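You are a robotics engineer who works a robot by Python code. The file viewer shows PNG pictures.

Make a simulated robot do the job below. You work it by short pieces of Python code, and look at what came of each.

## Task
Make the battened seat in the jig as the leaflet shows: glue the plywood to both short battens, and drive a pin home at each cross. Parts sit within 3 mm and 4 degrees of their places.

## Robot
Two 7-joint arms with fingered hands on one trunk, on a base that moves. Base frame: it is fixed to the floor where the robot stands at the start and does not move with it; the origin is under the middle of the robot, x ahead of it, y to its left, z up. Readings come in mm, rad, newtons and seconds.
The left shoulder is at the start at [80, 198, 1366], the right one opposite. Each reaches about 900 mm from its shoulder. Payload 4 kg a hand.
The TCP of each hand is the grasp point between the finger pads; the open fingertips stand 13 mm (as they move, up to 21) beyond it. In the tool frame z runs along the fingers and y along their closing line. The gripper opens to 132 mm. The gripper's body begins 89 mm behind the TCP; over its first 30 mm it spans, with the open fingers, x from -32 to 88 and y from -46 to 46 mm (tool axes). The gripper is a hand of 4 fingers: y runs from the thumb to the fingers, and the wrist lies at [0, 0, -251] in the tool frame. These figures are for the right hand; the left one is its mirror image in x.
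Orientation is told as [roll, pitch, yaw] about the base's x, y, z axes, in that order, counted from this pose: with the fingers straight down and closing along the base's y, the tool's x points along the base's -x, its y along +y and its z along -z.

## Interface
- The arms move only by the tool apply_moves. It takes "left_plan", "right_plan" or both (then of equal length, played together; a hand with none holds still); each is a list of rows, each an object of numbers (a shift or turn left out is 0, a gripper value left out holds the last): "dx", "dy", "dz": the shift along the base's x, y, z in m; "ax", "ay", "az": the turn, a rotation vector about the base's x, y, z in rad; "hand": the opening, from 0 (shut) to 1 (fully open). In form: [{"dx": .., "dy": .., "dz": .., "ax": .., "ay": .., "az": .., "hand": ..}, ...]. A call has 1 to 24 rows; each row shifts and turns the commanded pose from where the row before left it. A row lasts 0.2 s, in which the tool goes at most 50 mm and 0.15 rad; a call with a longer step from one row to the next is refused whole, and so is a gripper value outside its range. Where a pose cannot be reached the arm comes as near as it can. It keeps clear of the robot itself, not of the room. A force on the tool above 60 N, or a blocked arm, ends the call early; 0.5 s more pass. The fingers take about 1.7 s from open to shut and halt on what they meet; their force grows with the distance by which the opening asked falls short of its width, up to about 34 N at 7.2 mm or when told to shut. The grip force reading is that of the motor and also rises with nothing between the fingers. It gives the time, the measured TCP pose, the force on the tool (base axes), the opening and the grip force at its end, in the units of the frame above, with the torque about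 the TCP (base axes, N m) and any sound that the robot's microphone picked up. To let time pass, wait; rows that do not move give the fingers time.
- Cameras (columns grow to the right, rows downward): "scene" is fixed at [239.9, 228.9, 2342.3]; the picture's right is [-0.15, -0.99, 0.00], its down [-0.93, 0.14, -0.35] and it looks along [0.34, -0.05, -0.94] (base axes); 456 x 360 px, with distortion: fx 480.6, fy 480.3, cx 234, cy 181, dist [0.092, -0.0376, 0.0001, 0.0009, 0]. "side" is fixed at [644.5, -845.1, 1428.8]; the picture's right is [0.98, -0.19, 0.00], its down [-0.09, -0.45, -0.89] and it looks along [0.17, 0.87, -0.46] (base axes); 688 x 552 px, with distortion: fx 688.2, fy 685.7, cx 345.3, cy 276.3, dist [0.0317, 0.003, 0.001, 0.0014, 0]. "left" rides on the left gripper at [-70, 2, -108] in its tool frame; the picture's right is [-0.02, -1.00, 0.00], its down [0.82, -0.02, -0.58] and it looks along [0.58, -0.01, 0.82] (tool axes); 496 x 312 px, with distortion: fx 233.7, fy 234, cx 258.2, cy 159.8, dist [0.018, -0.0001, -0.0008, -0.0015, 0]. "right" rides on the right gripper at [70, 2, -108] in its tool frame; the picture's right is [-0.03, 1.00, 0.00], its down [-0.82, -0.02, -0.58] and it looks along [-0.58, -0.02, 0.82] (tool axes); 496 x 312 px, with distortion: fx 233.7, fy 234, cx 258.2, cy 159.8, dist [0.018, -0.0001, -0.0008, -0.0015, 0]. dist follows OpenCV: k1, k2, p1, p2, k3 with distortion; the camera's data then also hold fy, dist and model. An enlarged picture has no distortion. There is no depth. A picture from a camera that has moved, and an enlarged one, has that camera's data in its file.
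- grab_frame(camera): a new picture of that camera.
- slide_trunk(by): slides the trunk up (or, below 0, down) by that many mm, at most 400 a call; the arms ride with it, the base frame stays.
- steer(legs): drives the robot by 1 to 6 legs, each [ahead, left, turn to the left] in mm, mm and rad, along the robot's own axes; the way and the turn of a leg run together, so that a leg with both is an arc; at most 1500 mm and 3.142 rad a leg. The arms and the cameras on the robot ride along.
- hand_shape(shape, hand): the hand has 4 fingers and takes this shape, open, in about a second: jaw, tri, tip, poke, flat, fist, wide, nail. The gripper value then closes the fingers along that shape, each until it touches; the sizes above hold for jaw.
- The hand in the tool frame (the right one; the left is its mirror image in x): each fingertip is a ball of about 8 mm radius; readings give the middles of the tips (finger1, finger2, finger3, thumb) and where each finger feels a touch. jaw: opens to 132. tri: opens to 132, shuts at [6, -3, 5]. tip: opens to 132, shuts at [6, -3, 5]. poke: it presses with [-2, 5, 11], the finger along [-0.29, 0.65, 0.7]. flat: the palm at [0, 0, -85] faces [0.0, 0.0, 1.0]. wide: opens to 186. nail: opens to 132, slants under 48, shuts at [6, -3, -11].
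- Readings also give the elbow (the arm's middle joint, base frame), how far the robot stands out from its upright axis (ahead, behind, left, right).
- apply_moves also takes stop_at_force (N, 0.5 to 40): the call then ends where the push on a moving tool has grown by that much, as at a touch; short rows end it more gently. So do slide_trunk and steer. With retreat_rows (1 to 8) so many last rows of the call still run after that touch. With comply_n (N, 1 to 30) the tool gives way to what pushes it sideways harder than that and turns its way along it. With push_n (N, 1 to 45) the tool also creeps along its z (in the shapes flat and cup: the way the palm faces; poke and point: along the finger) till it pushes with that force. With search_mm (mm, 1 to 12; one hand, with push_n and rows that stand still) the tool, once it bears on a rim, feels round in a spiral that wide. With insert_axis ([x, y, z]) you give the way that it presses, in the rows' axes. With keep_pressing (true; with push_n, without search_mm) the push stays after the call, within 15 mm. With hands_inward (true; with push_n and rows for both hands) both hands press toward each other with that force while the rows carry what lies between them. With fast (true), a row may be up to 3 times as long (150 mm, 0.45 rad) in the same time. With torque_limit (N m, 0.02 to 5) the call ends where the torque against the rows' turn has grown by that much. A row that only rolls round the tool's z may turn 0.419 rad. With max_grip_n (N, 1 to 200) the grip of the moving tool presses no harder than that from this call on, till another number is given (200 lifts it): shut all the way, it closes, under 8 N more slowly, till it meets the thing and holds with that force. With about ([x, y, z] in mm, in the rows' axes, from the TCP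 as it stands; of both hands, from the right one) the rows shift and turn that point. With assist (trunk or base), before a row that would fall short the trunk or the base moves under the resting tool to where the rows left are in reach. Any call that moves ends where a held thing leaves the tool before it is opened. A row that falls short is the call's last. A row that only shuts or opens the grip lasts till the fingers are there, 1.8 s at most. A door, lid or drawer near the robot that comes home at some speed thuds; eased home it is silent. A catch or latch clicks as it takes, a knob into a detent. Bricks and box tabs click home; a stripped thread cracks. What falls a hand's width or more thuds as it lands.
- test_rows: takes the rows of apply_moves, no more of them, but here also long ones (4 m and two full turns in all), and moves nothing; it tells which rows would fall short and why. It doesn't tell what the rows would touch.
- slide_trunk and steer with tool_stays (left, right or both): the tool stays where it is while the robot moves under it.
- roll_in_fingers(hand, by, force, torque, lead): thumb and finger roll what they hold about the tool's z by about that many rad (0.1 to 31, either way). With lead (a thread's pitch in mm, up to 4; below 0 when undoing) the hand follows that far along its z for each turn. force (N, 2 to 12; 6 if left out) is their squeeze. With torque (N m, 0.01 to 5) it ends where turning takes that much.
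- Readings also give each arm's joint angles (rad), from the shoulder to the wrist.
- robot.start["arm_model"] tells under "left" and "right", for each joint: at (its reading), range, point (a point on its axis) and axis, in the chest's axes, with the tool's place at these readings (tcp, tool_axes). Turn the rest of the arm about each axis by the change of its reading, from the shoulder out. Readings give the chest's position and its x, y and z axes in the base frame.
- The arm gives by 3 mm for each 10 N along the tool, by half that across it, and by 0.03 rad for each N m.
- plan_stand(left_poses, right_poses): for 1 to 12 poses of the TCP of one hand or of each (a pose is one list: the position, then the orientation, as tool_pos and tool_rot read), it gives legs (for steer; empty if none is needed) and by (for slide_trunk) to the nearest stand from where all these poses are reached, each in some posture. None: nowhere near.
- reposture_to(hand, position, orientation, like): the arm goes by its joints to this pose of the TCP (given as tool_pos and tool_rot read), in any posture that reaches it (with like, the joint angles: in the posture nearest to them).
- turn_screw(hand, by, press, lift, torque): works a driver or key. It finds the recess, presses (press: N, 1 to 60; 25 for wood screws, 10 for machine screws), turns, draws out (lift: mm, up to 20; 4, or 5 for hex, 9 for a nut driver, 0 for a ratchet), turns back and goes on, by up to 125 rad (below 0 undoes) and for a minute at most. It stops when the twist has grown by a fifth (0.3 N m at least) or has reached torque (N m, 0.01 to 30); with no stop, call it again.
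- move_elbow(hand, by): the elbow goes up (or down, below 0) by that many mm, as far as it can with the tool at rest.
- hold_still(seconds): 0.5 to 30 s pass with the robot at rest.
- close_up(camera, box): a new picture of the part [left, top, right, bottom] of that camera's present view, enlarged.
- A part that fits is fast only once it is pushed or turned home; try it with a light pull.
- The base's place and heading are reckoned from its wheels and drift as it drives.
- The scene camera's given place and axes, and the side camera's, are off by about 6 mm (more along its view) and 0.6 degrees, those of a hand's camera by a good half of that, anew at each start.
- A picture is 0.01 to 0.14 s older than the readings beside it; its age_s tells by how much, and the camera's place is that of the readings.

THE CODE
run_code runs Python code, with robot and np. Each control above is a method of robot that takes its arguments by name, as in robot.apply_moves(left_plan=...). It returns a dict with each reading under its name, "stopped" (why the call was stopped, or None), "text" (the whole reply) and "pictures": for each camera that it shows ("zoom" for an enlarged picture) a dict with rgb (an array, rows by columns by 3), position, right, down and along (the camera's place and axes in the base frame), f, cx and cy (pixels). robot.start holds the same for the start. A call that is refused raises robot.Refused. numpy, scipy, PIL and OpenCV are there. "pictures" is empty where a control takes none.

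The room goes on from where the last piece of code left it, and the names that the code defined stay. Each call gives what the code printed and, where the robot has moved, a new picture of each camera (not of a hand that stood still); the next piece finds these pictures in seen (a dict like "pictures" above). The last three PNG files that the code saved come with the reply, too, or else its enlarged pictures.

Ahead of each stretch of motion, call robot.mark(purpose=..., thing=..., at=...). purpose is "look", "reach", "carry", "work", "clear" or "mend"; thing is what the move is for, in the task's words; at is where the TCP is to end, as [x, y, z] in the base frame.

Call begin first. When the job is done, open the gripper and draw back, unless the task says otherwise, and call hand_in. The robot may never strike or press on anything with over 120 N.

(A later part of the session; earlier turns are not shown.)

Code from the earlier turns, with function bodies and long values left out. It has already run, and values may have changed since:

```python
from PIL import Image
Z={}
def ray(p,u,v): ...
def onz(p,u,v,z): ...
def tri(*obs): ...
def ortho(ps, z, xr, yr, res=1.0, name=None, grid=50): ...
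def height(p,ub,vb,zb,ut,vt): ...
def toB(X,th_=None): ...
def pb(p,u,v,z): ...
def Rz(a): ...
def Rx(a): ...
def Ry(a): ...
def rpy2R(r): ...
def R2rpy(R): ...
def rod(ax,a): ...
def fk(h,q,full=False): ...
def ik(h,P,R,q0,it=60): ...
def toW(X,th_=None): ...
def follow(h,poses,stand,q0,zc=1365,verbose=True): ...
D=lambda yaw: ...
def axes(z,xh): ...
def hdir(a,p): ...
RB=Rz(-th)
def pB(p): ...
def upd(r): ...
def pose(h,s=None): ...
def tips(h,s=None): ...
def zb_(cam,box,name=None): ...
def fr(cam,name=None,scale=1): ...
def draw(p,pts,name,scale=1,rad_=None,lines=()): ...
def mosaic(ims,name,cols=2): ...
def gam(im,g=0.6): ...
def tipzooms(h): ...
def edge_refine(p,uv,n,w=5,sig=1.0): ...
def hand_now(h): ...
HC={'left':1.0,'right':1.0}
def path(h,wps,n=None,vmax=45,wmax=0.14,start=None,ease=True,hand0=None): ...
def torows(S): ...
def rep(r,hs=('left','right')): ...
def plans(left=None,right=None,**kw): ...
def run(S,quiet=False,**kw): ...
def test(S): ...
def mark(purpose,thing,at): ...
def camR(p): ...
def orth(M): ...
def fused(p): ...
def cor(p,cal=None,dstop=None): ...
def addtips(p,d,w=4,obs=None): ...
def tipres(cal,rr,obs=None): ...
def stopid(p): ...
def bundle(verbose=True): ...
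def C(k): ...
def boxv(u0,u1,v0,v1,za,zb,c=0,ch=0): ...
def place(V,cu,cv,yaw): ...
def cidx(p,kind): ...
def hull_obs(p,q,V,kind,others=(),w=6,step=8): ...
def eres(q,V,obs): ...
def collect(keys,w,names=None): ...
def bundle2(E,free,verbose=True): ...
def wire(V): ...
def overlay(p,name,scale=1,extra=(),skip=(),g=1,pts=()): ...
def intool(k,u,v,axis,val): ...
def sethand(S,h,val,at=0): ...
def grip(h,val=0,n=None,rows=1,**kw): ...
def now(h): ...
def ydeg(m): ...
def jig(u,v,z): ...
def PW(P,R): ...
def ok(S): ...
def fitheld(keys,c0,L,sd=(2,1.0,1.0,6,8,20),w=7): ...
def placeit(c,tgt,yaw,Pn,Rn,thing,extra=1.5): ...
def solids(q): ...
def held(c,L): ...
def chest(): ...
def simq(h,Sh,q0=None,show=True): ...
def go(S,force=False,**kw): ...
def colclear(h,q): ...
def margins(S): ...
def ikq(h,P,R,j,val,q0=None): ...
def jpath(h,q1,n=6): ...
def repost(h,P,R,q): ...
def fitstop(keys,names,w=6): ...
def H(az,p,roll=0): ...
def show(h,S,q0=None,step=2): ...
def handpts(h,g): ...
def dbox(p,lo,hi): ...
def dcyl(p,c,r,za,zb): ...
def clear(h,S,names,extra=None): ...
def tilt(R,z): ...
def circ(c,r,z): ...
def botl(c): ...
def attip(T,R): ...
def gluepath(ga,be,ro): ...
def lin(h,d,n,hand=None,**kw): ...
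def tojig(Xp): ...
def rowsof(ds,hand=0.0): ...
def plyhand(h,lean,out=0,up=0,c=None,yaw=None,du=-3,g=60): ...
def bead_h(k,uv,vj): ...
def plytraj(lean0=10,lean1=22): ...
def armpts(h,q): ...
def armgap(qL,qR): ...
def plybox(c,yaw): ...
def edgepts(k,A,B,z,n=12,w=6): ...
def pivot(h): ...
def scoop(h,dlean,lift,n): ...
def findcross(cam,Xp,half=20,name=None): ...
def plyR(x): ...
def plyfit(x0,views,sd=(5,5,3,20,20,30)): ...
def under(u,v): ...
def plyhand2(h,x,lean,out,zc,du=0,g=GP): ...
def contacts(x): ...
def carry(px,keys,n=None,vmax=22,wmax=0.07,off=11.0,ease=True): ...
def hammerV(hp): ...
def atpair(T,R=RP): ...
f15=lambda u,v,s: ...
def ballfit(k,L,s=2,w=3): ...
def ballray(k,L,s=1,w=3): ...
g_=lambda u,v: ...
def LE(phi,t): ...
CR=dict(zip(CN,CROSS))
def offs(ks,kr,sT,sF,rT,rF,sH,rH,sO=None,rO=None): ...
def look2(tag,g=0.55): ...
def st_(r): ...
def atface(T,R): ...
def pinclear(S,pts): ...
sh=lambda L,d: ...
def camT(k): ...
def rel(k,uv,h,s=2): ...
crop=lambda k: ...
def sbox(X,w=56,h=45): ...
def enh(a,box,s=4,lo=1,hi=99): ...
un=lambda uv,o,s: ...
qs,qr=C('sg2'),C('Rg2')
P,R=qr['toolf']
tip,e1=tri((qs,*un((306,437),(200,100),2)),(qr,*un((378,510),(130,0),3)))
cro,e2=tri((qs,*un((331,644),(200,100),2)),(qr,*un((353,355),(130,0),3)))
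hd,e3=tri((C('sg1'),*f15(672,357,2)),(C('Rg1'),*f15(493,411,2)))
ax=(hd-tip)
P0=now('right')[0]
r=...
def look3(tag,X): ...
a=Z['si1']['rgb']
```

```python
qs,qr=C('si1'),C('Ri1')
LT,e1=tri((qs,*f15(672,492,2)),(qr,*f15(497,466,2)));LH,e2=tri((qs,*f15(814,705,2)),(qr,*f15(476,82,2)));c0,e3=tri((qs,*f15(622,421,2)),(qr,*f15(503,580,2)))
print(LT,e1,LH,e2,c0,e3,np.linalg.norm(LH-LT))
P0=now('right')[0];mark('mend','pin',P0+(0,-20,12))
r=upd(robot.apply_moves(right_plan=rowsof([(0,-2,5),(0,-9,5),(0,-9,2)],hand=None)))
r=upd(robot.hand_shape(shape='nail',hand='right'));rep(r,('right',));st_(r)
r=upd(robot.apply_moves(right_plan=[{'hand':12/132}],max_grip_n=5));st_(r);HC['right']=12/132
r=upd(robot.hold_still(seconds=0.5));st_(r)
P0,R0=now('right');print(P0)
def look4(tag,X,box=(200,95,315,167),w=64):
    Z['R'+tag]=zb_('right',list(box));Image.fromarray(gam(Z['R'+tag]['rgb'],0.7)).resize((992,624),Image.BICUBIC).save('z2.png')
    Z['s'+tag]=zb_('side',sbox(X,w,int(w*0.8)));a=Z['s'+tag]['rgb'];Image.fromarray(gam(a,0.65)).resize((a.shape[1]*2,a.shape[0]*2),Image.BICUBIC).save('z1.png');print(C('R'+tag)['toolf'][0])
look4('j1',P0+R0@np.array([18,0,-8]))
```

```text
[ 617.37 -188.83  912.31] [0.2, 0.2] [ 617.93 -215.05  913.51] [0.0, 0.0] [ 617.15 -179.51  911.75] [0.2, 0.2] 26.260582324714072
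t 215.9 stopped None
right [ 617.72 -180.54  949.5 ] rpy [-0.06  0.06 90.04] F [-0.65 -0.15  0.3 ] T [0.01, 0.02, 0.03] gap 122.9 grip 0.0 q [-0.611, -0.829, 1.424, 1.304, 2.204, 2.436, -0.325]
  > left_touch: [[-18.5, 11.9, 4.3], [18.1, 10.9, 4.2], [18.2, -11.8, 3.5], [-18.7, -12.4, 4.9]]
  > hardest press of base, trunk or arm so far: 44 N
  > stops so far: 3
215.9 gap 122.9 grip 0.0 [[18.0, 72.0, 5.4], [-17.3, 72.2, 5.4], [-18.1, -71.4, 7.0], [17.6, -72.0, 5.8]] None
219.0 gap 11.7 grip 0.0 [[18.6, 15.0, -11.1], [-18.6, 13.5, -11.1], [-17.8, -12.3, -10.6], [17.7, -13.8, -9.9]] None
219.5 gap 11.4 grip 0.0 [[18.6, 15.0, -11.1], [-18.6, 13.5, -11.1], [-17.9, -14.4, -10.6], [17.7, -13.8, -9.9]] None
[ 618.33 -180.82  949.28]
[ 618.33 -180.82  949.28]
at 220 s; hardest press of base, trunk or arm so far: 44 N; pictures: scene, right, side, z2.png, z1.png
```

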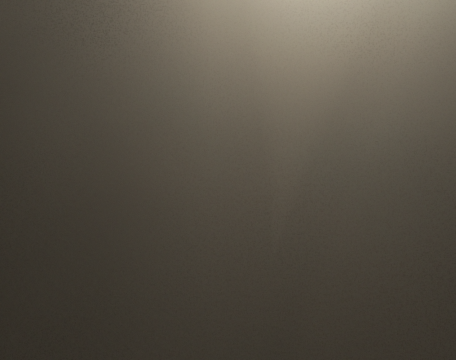

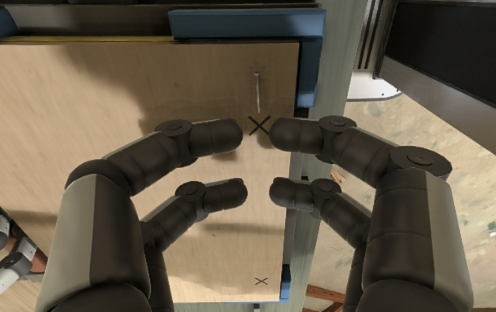

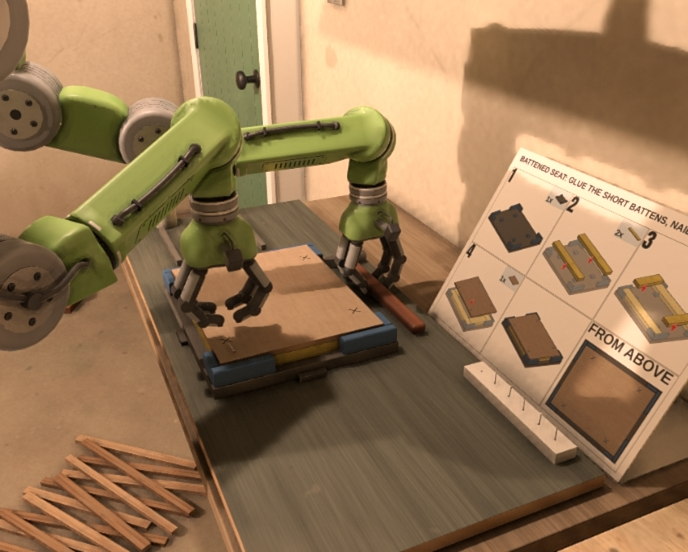

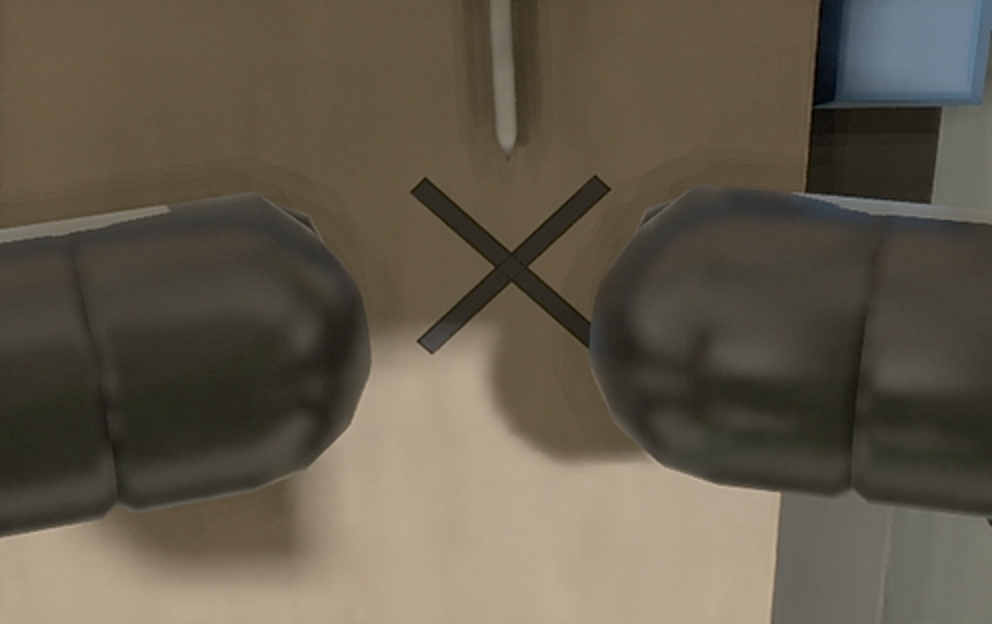

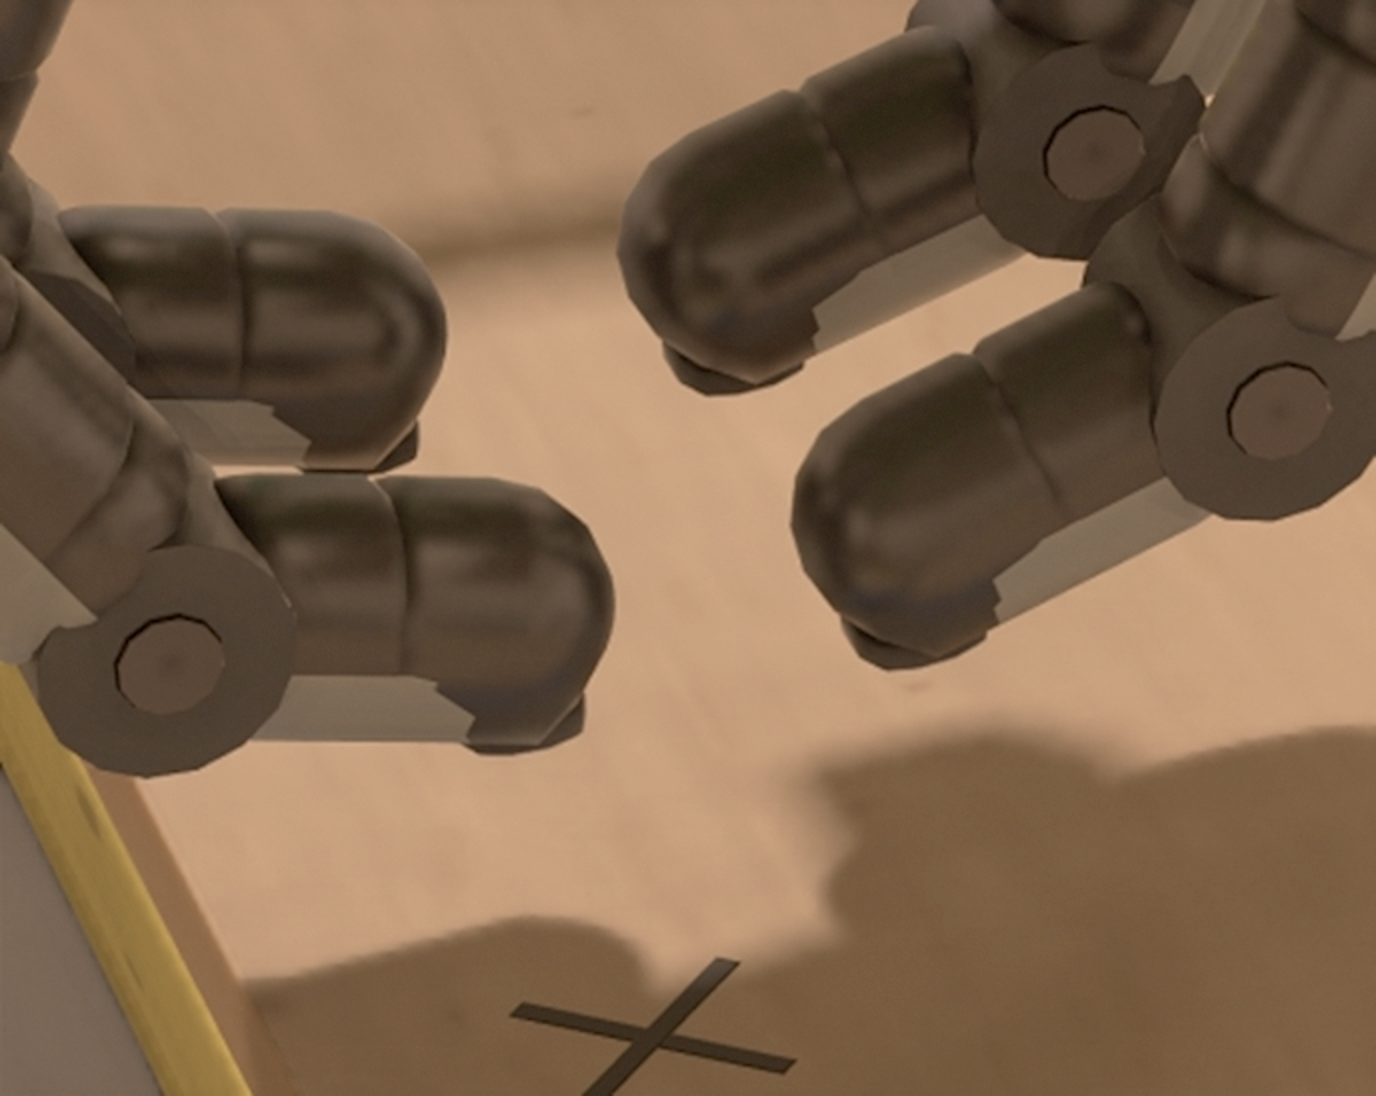

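```python
mark('look','pin',P0)
BS=sbox(P0+R0@np.array([18,0,-7]),36,29);ims=[];imr=[]
for n in (1,2,3):
    r=upd(robot.apply_moves(right_plan=[{'hand':0.0}],max_grip_n=n));HC['right']=0
    r=upd(robot.hold_still(seconds=0.5));st_(r)
    Z['sk%d'%n]=zb_('side',BS);Z['Rk%d'%n]=zb_('right',[228,108,290,160]);ims.append(gam(Z['sk%d'%n]['rgb']));imr.append(gam(Z['Rk%d'%n]['rgb']))
mosaic(ims,'z1.png',2);mosaic(imr,'z2.png',2)
```

```text
221.1 gap 0.0 grip 1.4 [[18.1, 6.5, -10.4], [-18.1, 6.2, -9.7], [-18.0, -6.3, -9.7], [17.8, -7.2, -9.5]] None
222.1 gap 0.0 grip 2.8 [[18.3, 5.9, -10.6], [-17.9, 6.2, -9.7], [-18.0, -6.3, -9.7], [17.8, -7.2, -9.5]] None
223.0 gap 0.0 grip 2.1 [[18.3, 5.9, -10.6], [-17.9, 6.2, -9.7], [-18.0, -6.3, -9.7], [17.5, -5.8, -11.2]] None
at 223 s; hardest press of base, trunk or arm so far: 44 N; pictures: scene, right, side, z1.png, z2.png
```

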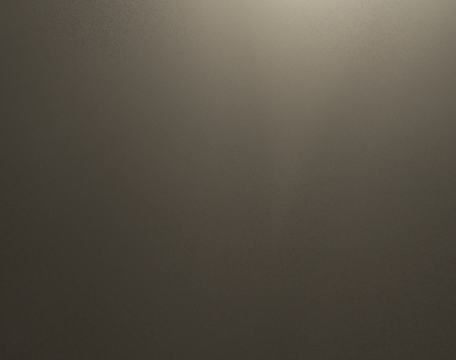

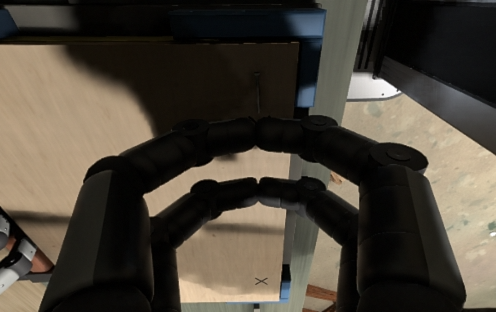

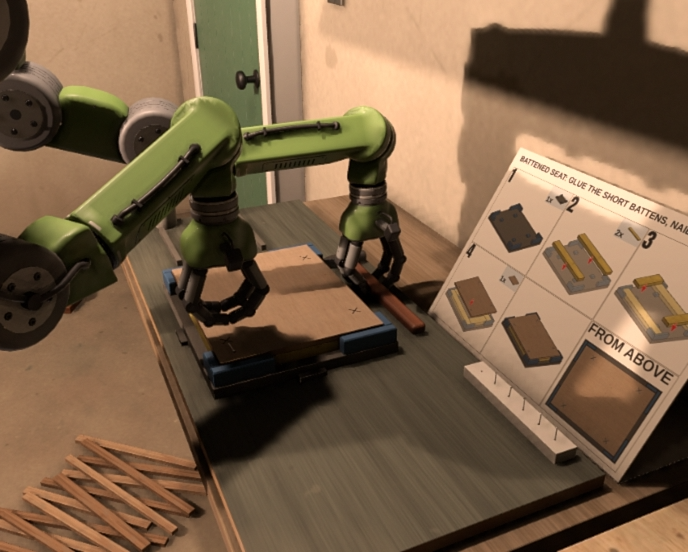

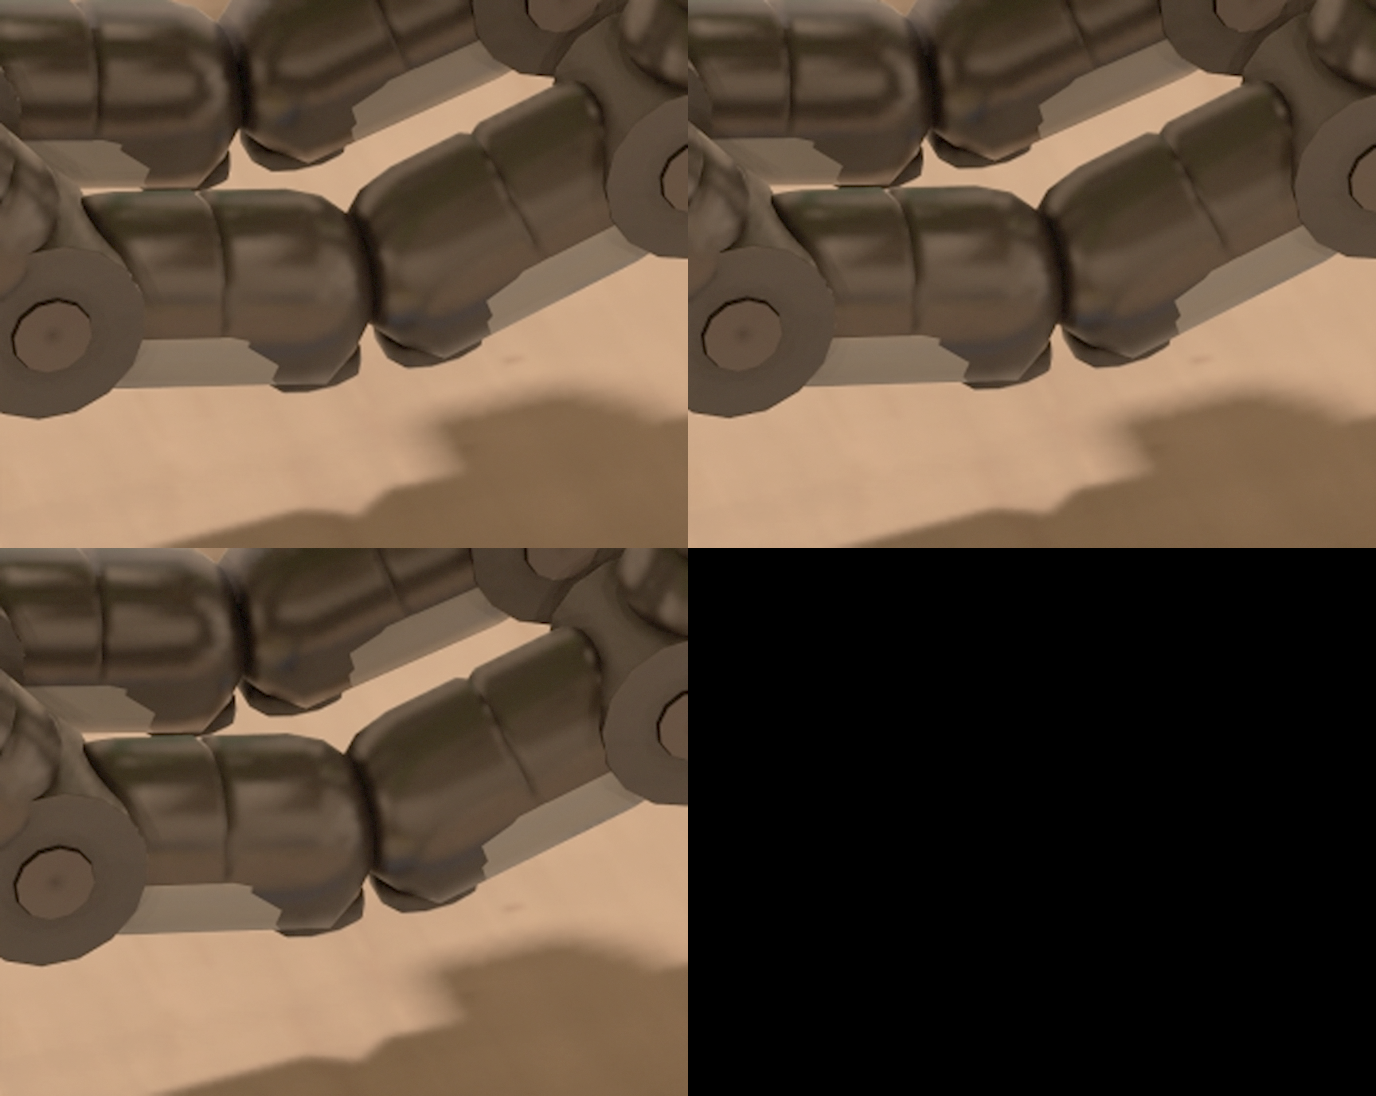

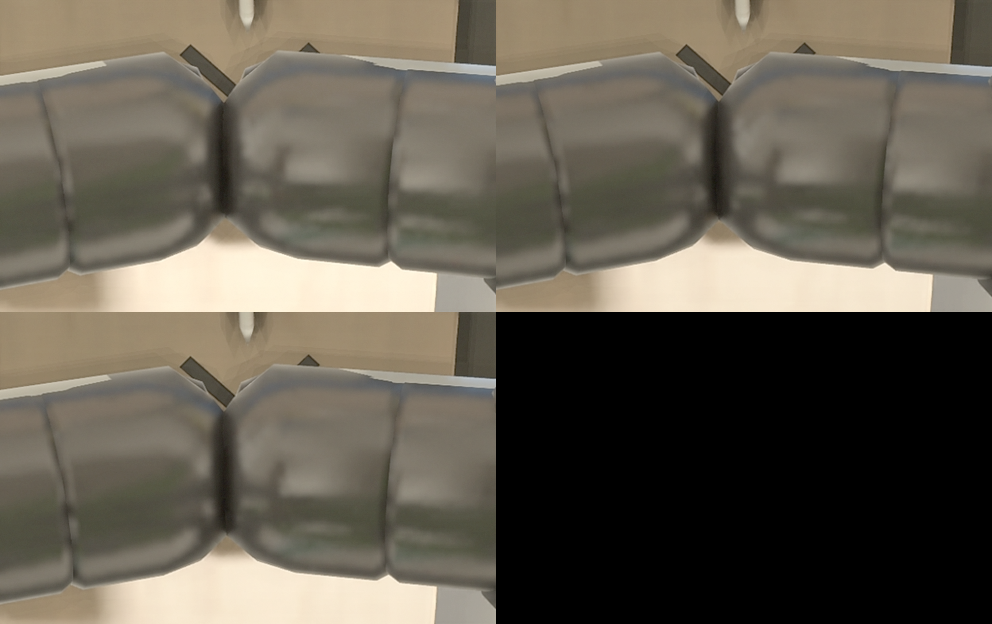

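```python
NP=np.array([18.3,0,-10.5])  # middle between the front tips, nail shape
P0,R0=now('right')
hc=LH+(LT-LH)/26.2*0.6
tgt=np.array([hc[0],hc[1]+0.8,c0[2]+9.3+3.5])-R0@NP;d=tgt-P0;print(P0,tgt,d)
mark('mend','pin',tgt)
w=np.array([.1,.22,.27,.22,.13,.06]);wz=np.array([.03,.12,.25,.3,.2,.1])
r=upd(robot.apply_moves(right_plan=rowsof([(d[0]*a,d[1]*a,d[2]*b) for a,b in zip(w,wz)],hand=11/132),max_grip_n=1));HC['right']=11/132;rep(r,('right',));st_(r)
look4('k4',hc+(0,0,4),box=(228,108,290,160),w=48)
```

```text
[ 618.33 -180.82  949.28] [ 617.91 -195.36  914.04] [ -0.42 -14.54 -35.24]
t 224.6 stopped None
right [ 617.05 -196.55  913.  ] rpy [-0.   -0.06 89.87] F [-0.08  0.95  0.3 ] T [0.06, 0.03, -0.01] gap 10.0 grip 0.1 q [-0.572, -0.813, 1.295, 1.351, 2.29, 2.314, -0.278]
  > left_touch: [[-17.5, 11.6, 4.8], [17.4, 12.1, 4.1], [17.2, -11.8, 4.0], [-17.6, -11.1, 4.3]]
  > right joints allow a turn about the tool's z of: [3.665, -2.793]
  > hardest press of base, trunk or arm so far: 44 N
  > stops so far: 3
224.6 gap 10.0 grip 0.1 [[17.8, 14.7, -10.8], [-18.0, 13.7, -11.1], [-17.8, -13.7, -11.6], [17.8, -14.0, -11.2]] None
[ 616.79 -195.92  913.39]
at 225 s; hardest press of base, trunk or arm so far: 44 N; pictures: scene, right, side, z2.png, z1.png
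```

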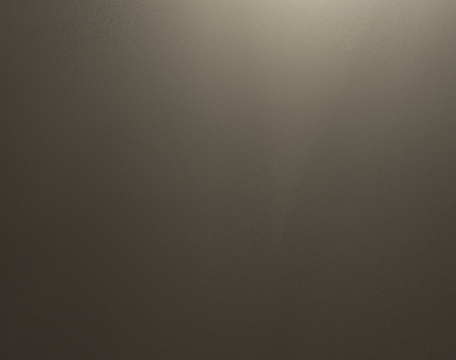

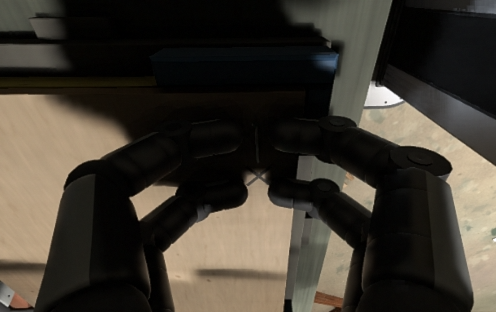

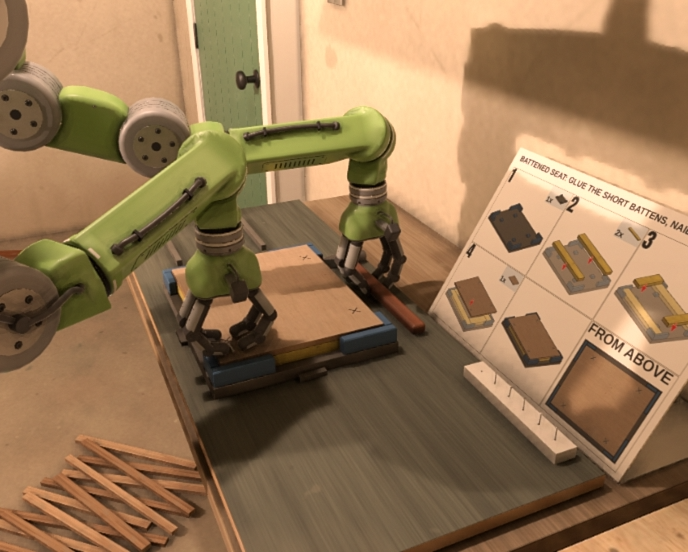

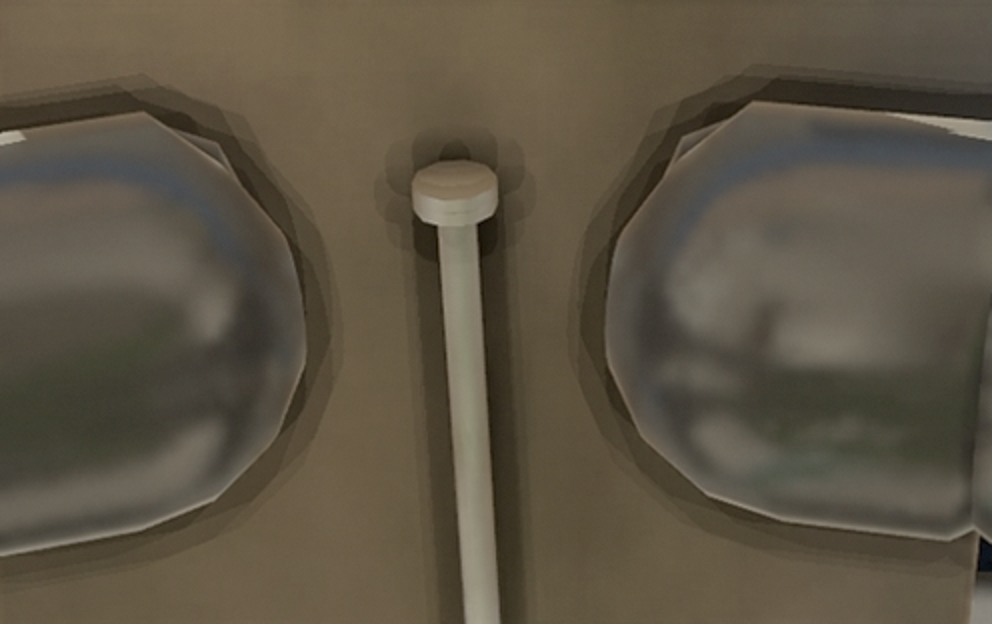

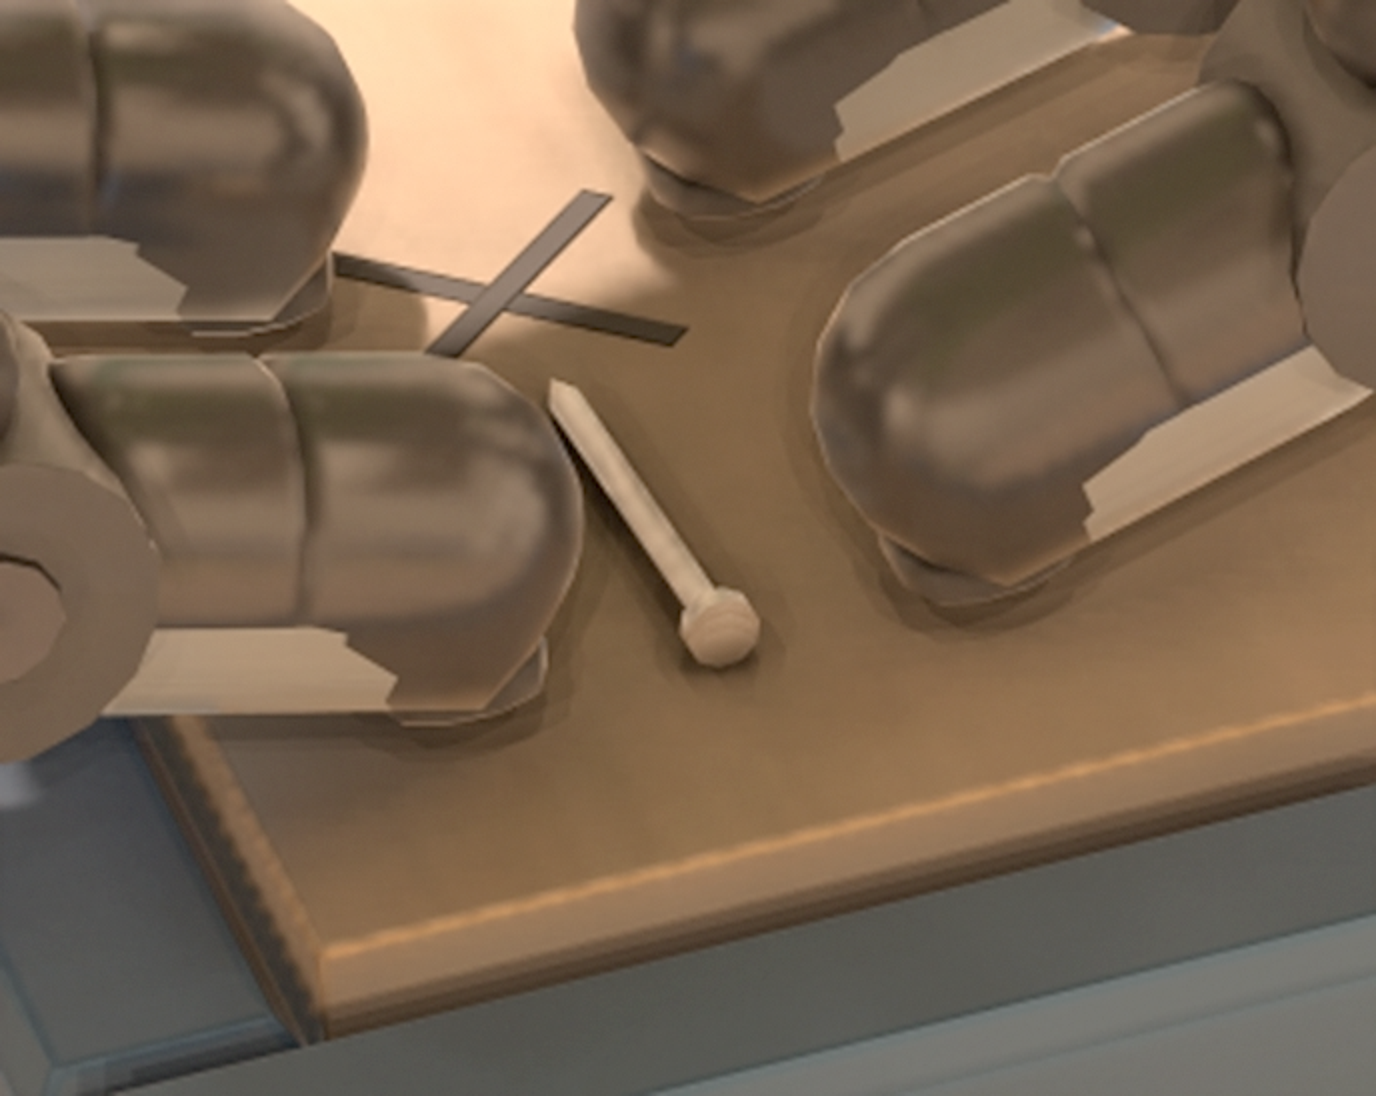

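```python
rTn=[(185,137),(240,187),(285,245),(304,330),(296,395),(270,450),(220,497)];rFn=[(715,128),(665,175),(625,235),(606,310),(615,380),(645,440),(705,492)]
o=offs('sk4','Rk4',[(885,258),(845,295),(818,365),(815,430),(840,490),(875,535)],[(490,372),(545,410),(575,475),(582,530),(565,595),(540,638)],rTn,rFn,(722,636),(455,181))
qs=C('sk4');P,R=C('Rk4')['toolf']
print('cross',R.T@(onz(qs,*f15(495,300,2),c0[2])-P))
for n,uv,y in(('nailF',(546,668),None),('nailT',(885,552),None)):
    oo,dd=ray(qs,*f15(*uv,2));oo=R.T@(oo-P);dd=R.T@dd;print(n,oo+dd*((o['thumb'][0]+o['finger'][0])/2-oo[0])/dd[0])
```

```text
thumb [ 632.   -213.51  921.81] [17.54, -15.25, -8.43] [0.7, 0.7]
finger [ 603.48 -214.63  923.81] [18.73, 13.27, -10.45] [0.7, 0.7]
head [ 617.34 -215.56  913.85] [19.64, -0.59, -0.48] [0.4, 0.4]
cross [-16.09  -0.42   1.66]
nailF [18.14  6.99  0.08]
nailT [18.14 -9.48 -1.71]
at 225 s; hardest press of base, trunk or arm so far: 44 N; pictures: none, as the robot has not moved
```

```python
r=upd(robot.apply_moves(right_plan=rowsof([(0,0,-1.0),(0,0,-0.7),(0,0,0),(0,0,0),(0,0,0)],hand=None)));st_(r);print(RB@np.array(r['right_mean force']))
look4('k5',hc+(0,0,4),box=(228,108,290,160),w=48)
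```

```text
225.6 gap 10.0 grip 0.0 [[17.8, 14.7, -10.8], [-18.0, 13.7, -11.1], [-17.8, -13.7, -11.6], [17.8, -14.0, -11.2]] None
[ 0.44 -0.33 -0.2 ]
[ 617.25 -195.65  912.25]
at 226 s; hardest press of base, trunk or arm so far: 44 N; pictures: scene, side, z2.png, z1.png
```

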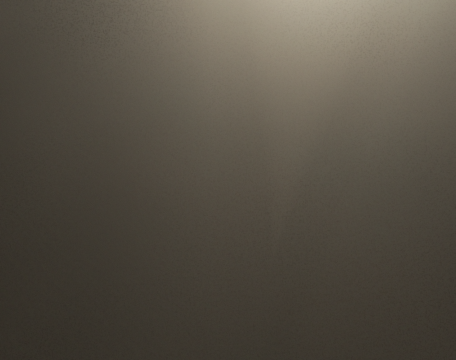

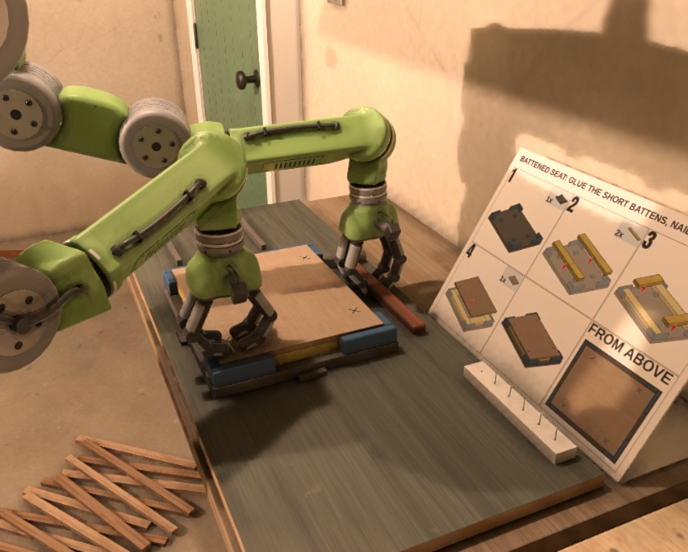

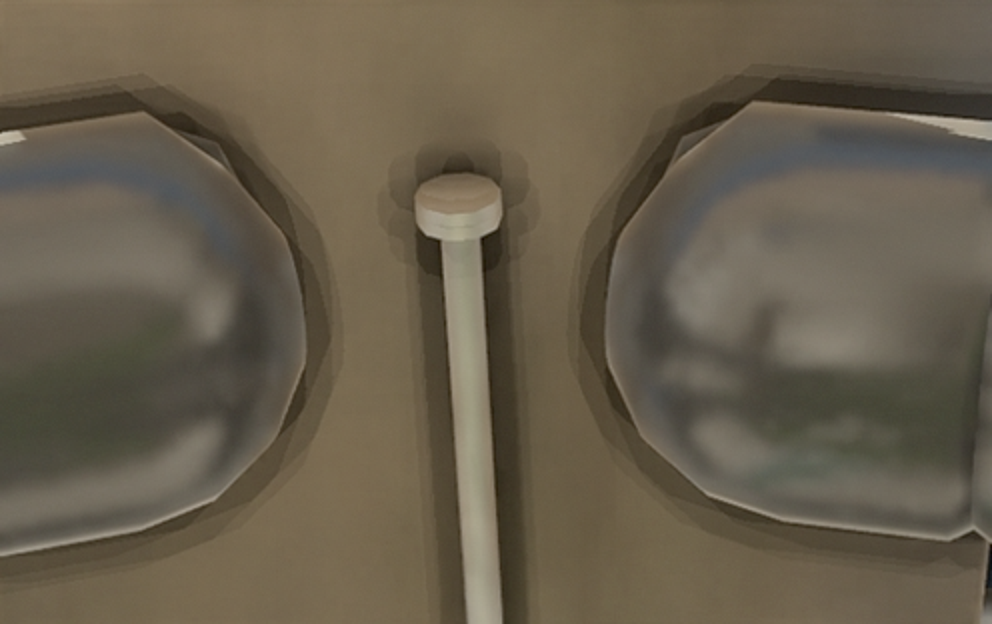

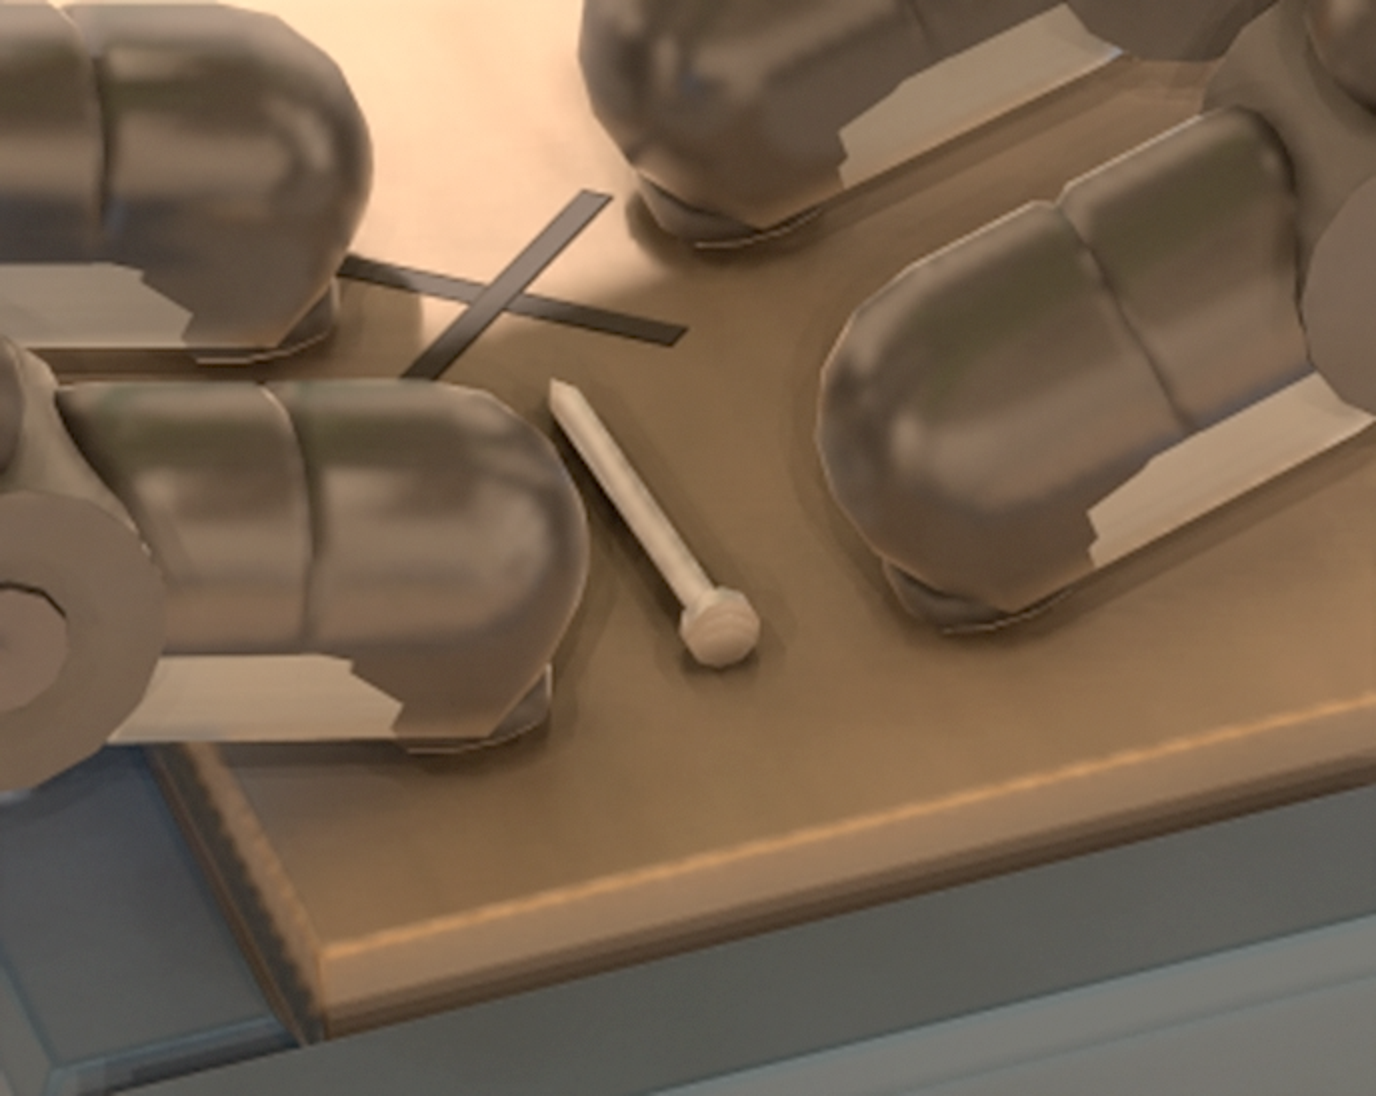

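```python
r=upd(robot.apply_moves(right_plan=[{'hand':0.0}],max_grip_n=1));HC['right']=0;st_(r)
r=upd(robot.hold_still(seconds=0.5));st_(r);print(RB@np.array(r['right_mean force']))
look4('k6',hc+(0,0,4),box=(218,108,300,180),w=48)
```

```text
226.7 gap 0.0 grip 0.9 [[17.5, 7.7, -10.6], [-17.9, 7.3, -10.6], [-18.1, -6.9, -10.5], [17.1, -7.2, -11.5]] [[19.4, 1.5, -5.3], None, None, [18.8, -0.5, -4.9]]
227.2 gap 0.0 grip 1.1 [[17.4, 5.8, -11.1], [-17.9, 7.3, -10.6], [-18.1, -6.9, -10.5], [17.1, -7.2, -11.5]] [[19.6, 0.1, -4.9], None, None, [19.3, -2.1, -4.0]]
[-0.02 -0.15 -0.44]
[ 617.24 -195.7   912.25]
at 227 s; hardest press of base, trunk or arm so far: 44 N; pictures: scene, right, side, z2.png, z1.png
```

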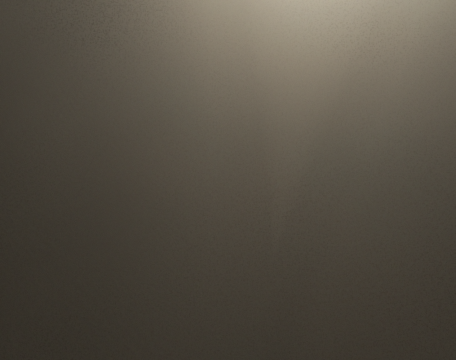

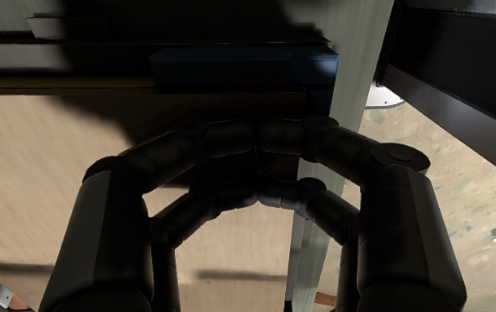

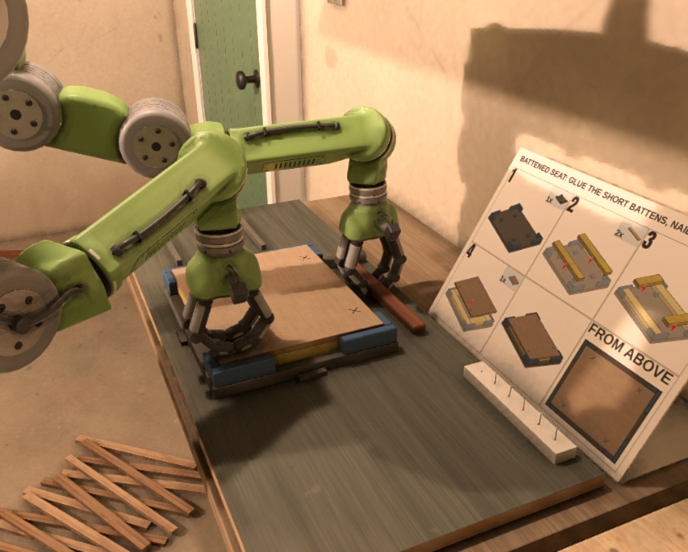

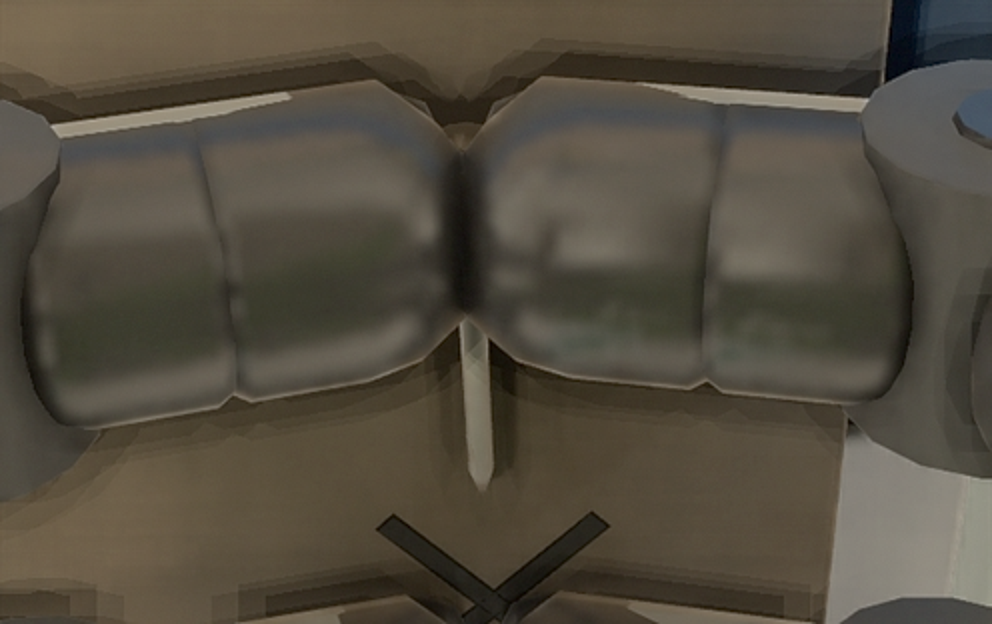

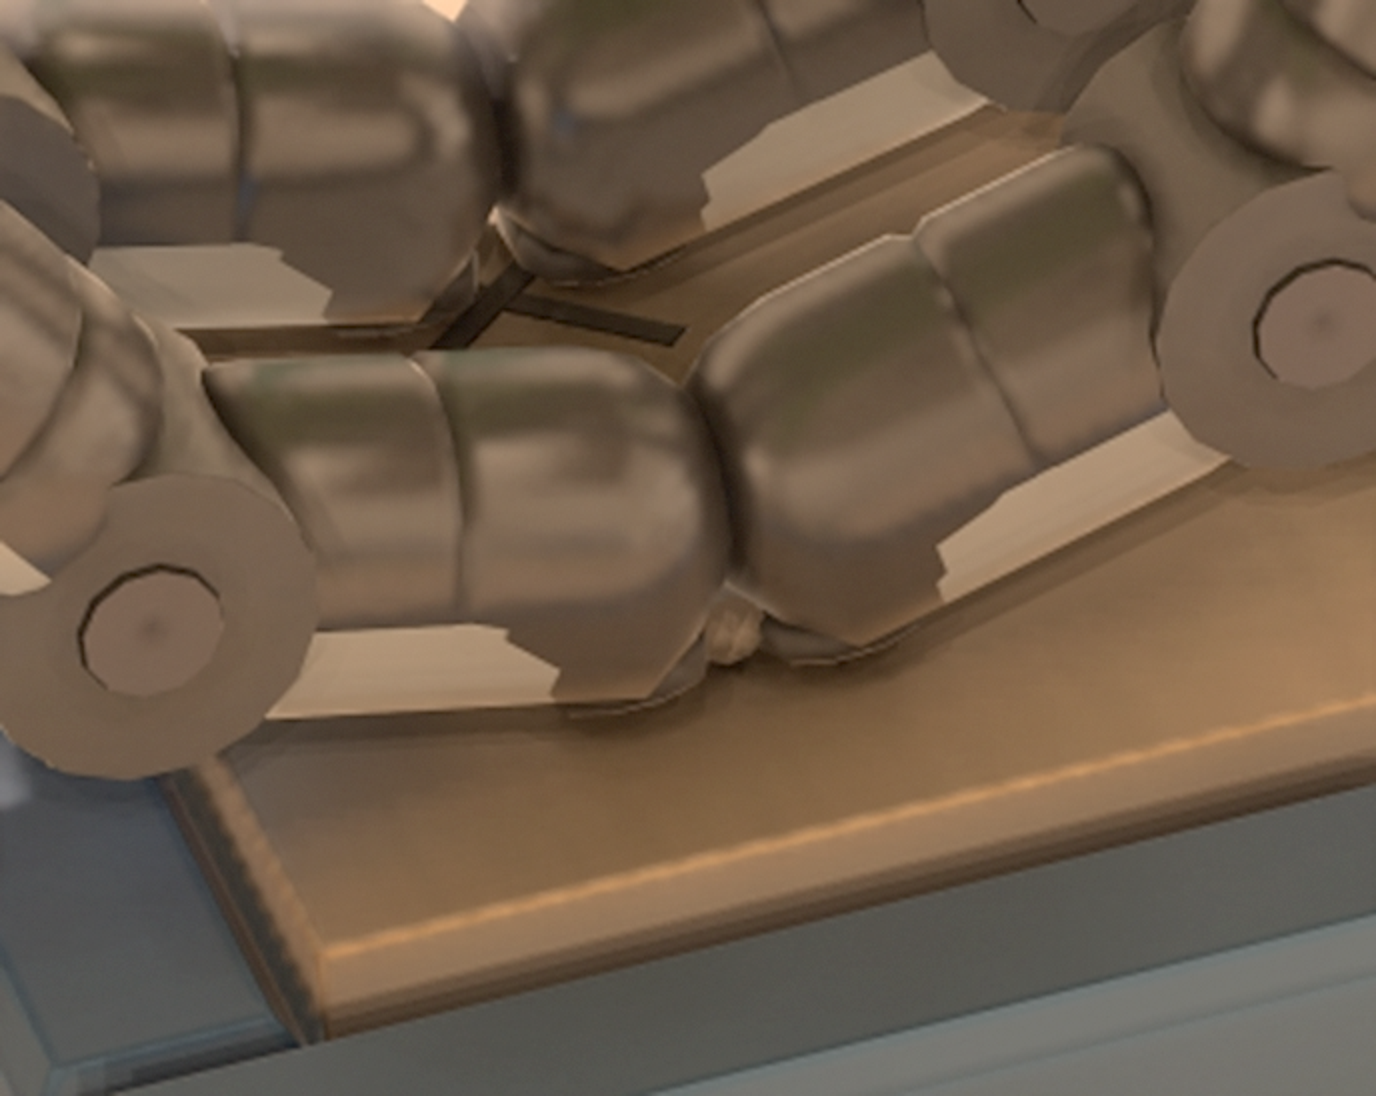

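```python
def arc(a0,a1,n,Rr=25.2):
    a=np.radians(np.linspace(a0,a1,n+1));p=np.c_[np.zeros(n+1),-Rr*np.cos(a),Rr*np.sin(a)];return [tuple(x) for x in np.diff(p,axis=0)]
mark('mend','pin',now('right')[0]+(0,3,11))
ds=[(0,0,0.8),(0,0.1,1.6)]+arc(6,26,4)
r=upd(robot.apply_moves(right_plan=rowsof(ds,hand=None)));st_(r)
look4('k7',hc+(0,8,8),box=(218,108,300,180),w=48)
```

```text
228.9 gap 0.0 grip 1.2 [[17.4, 5.8, -11.1], [-17.9, 7.3, -10.6], [-18.1, -6.9, -10.5], [17.1, -7.2, -11.5]] [[20.0, 0.5, -5.0], None, None, [19.7, -1.7, -3.2]]
[ 617.49 -193.32  923.54]
at 229 s; hardest press of base, trunk or arm so far: 44 N; pictures: scene, right, side, z2.png, z1.png
```

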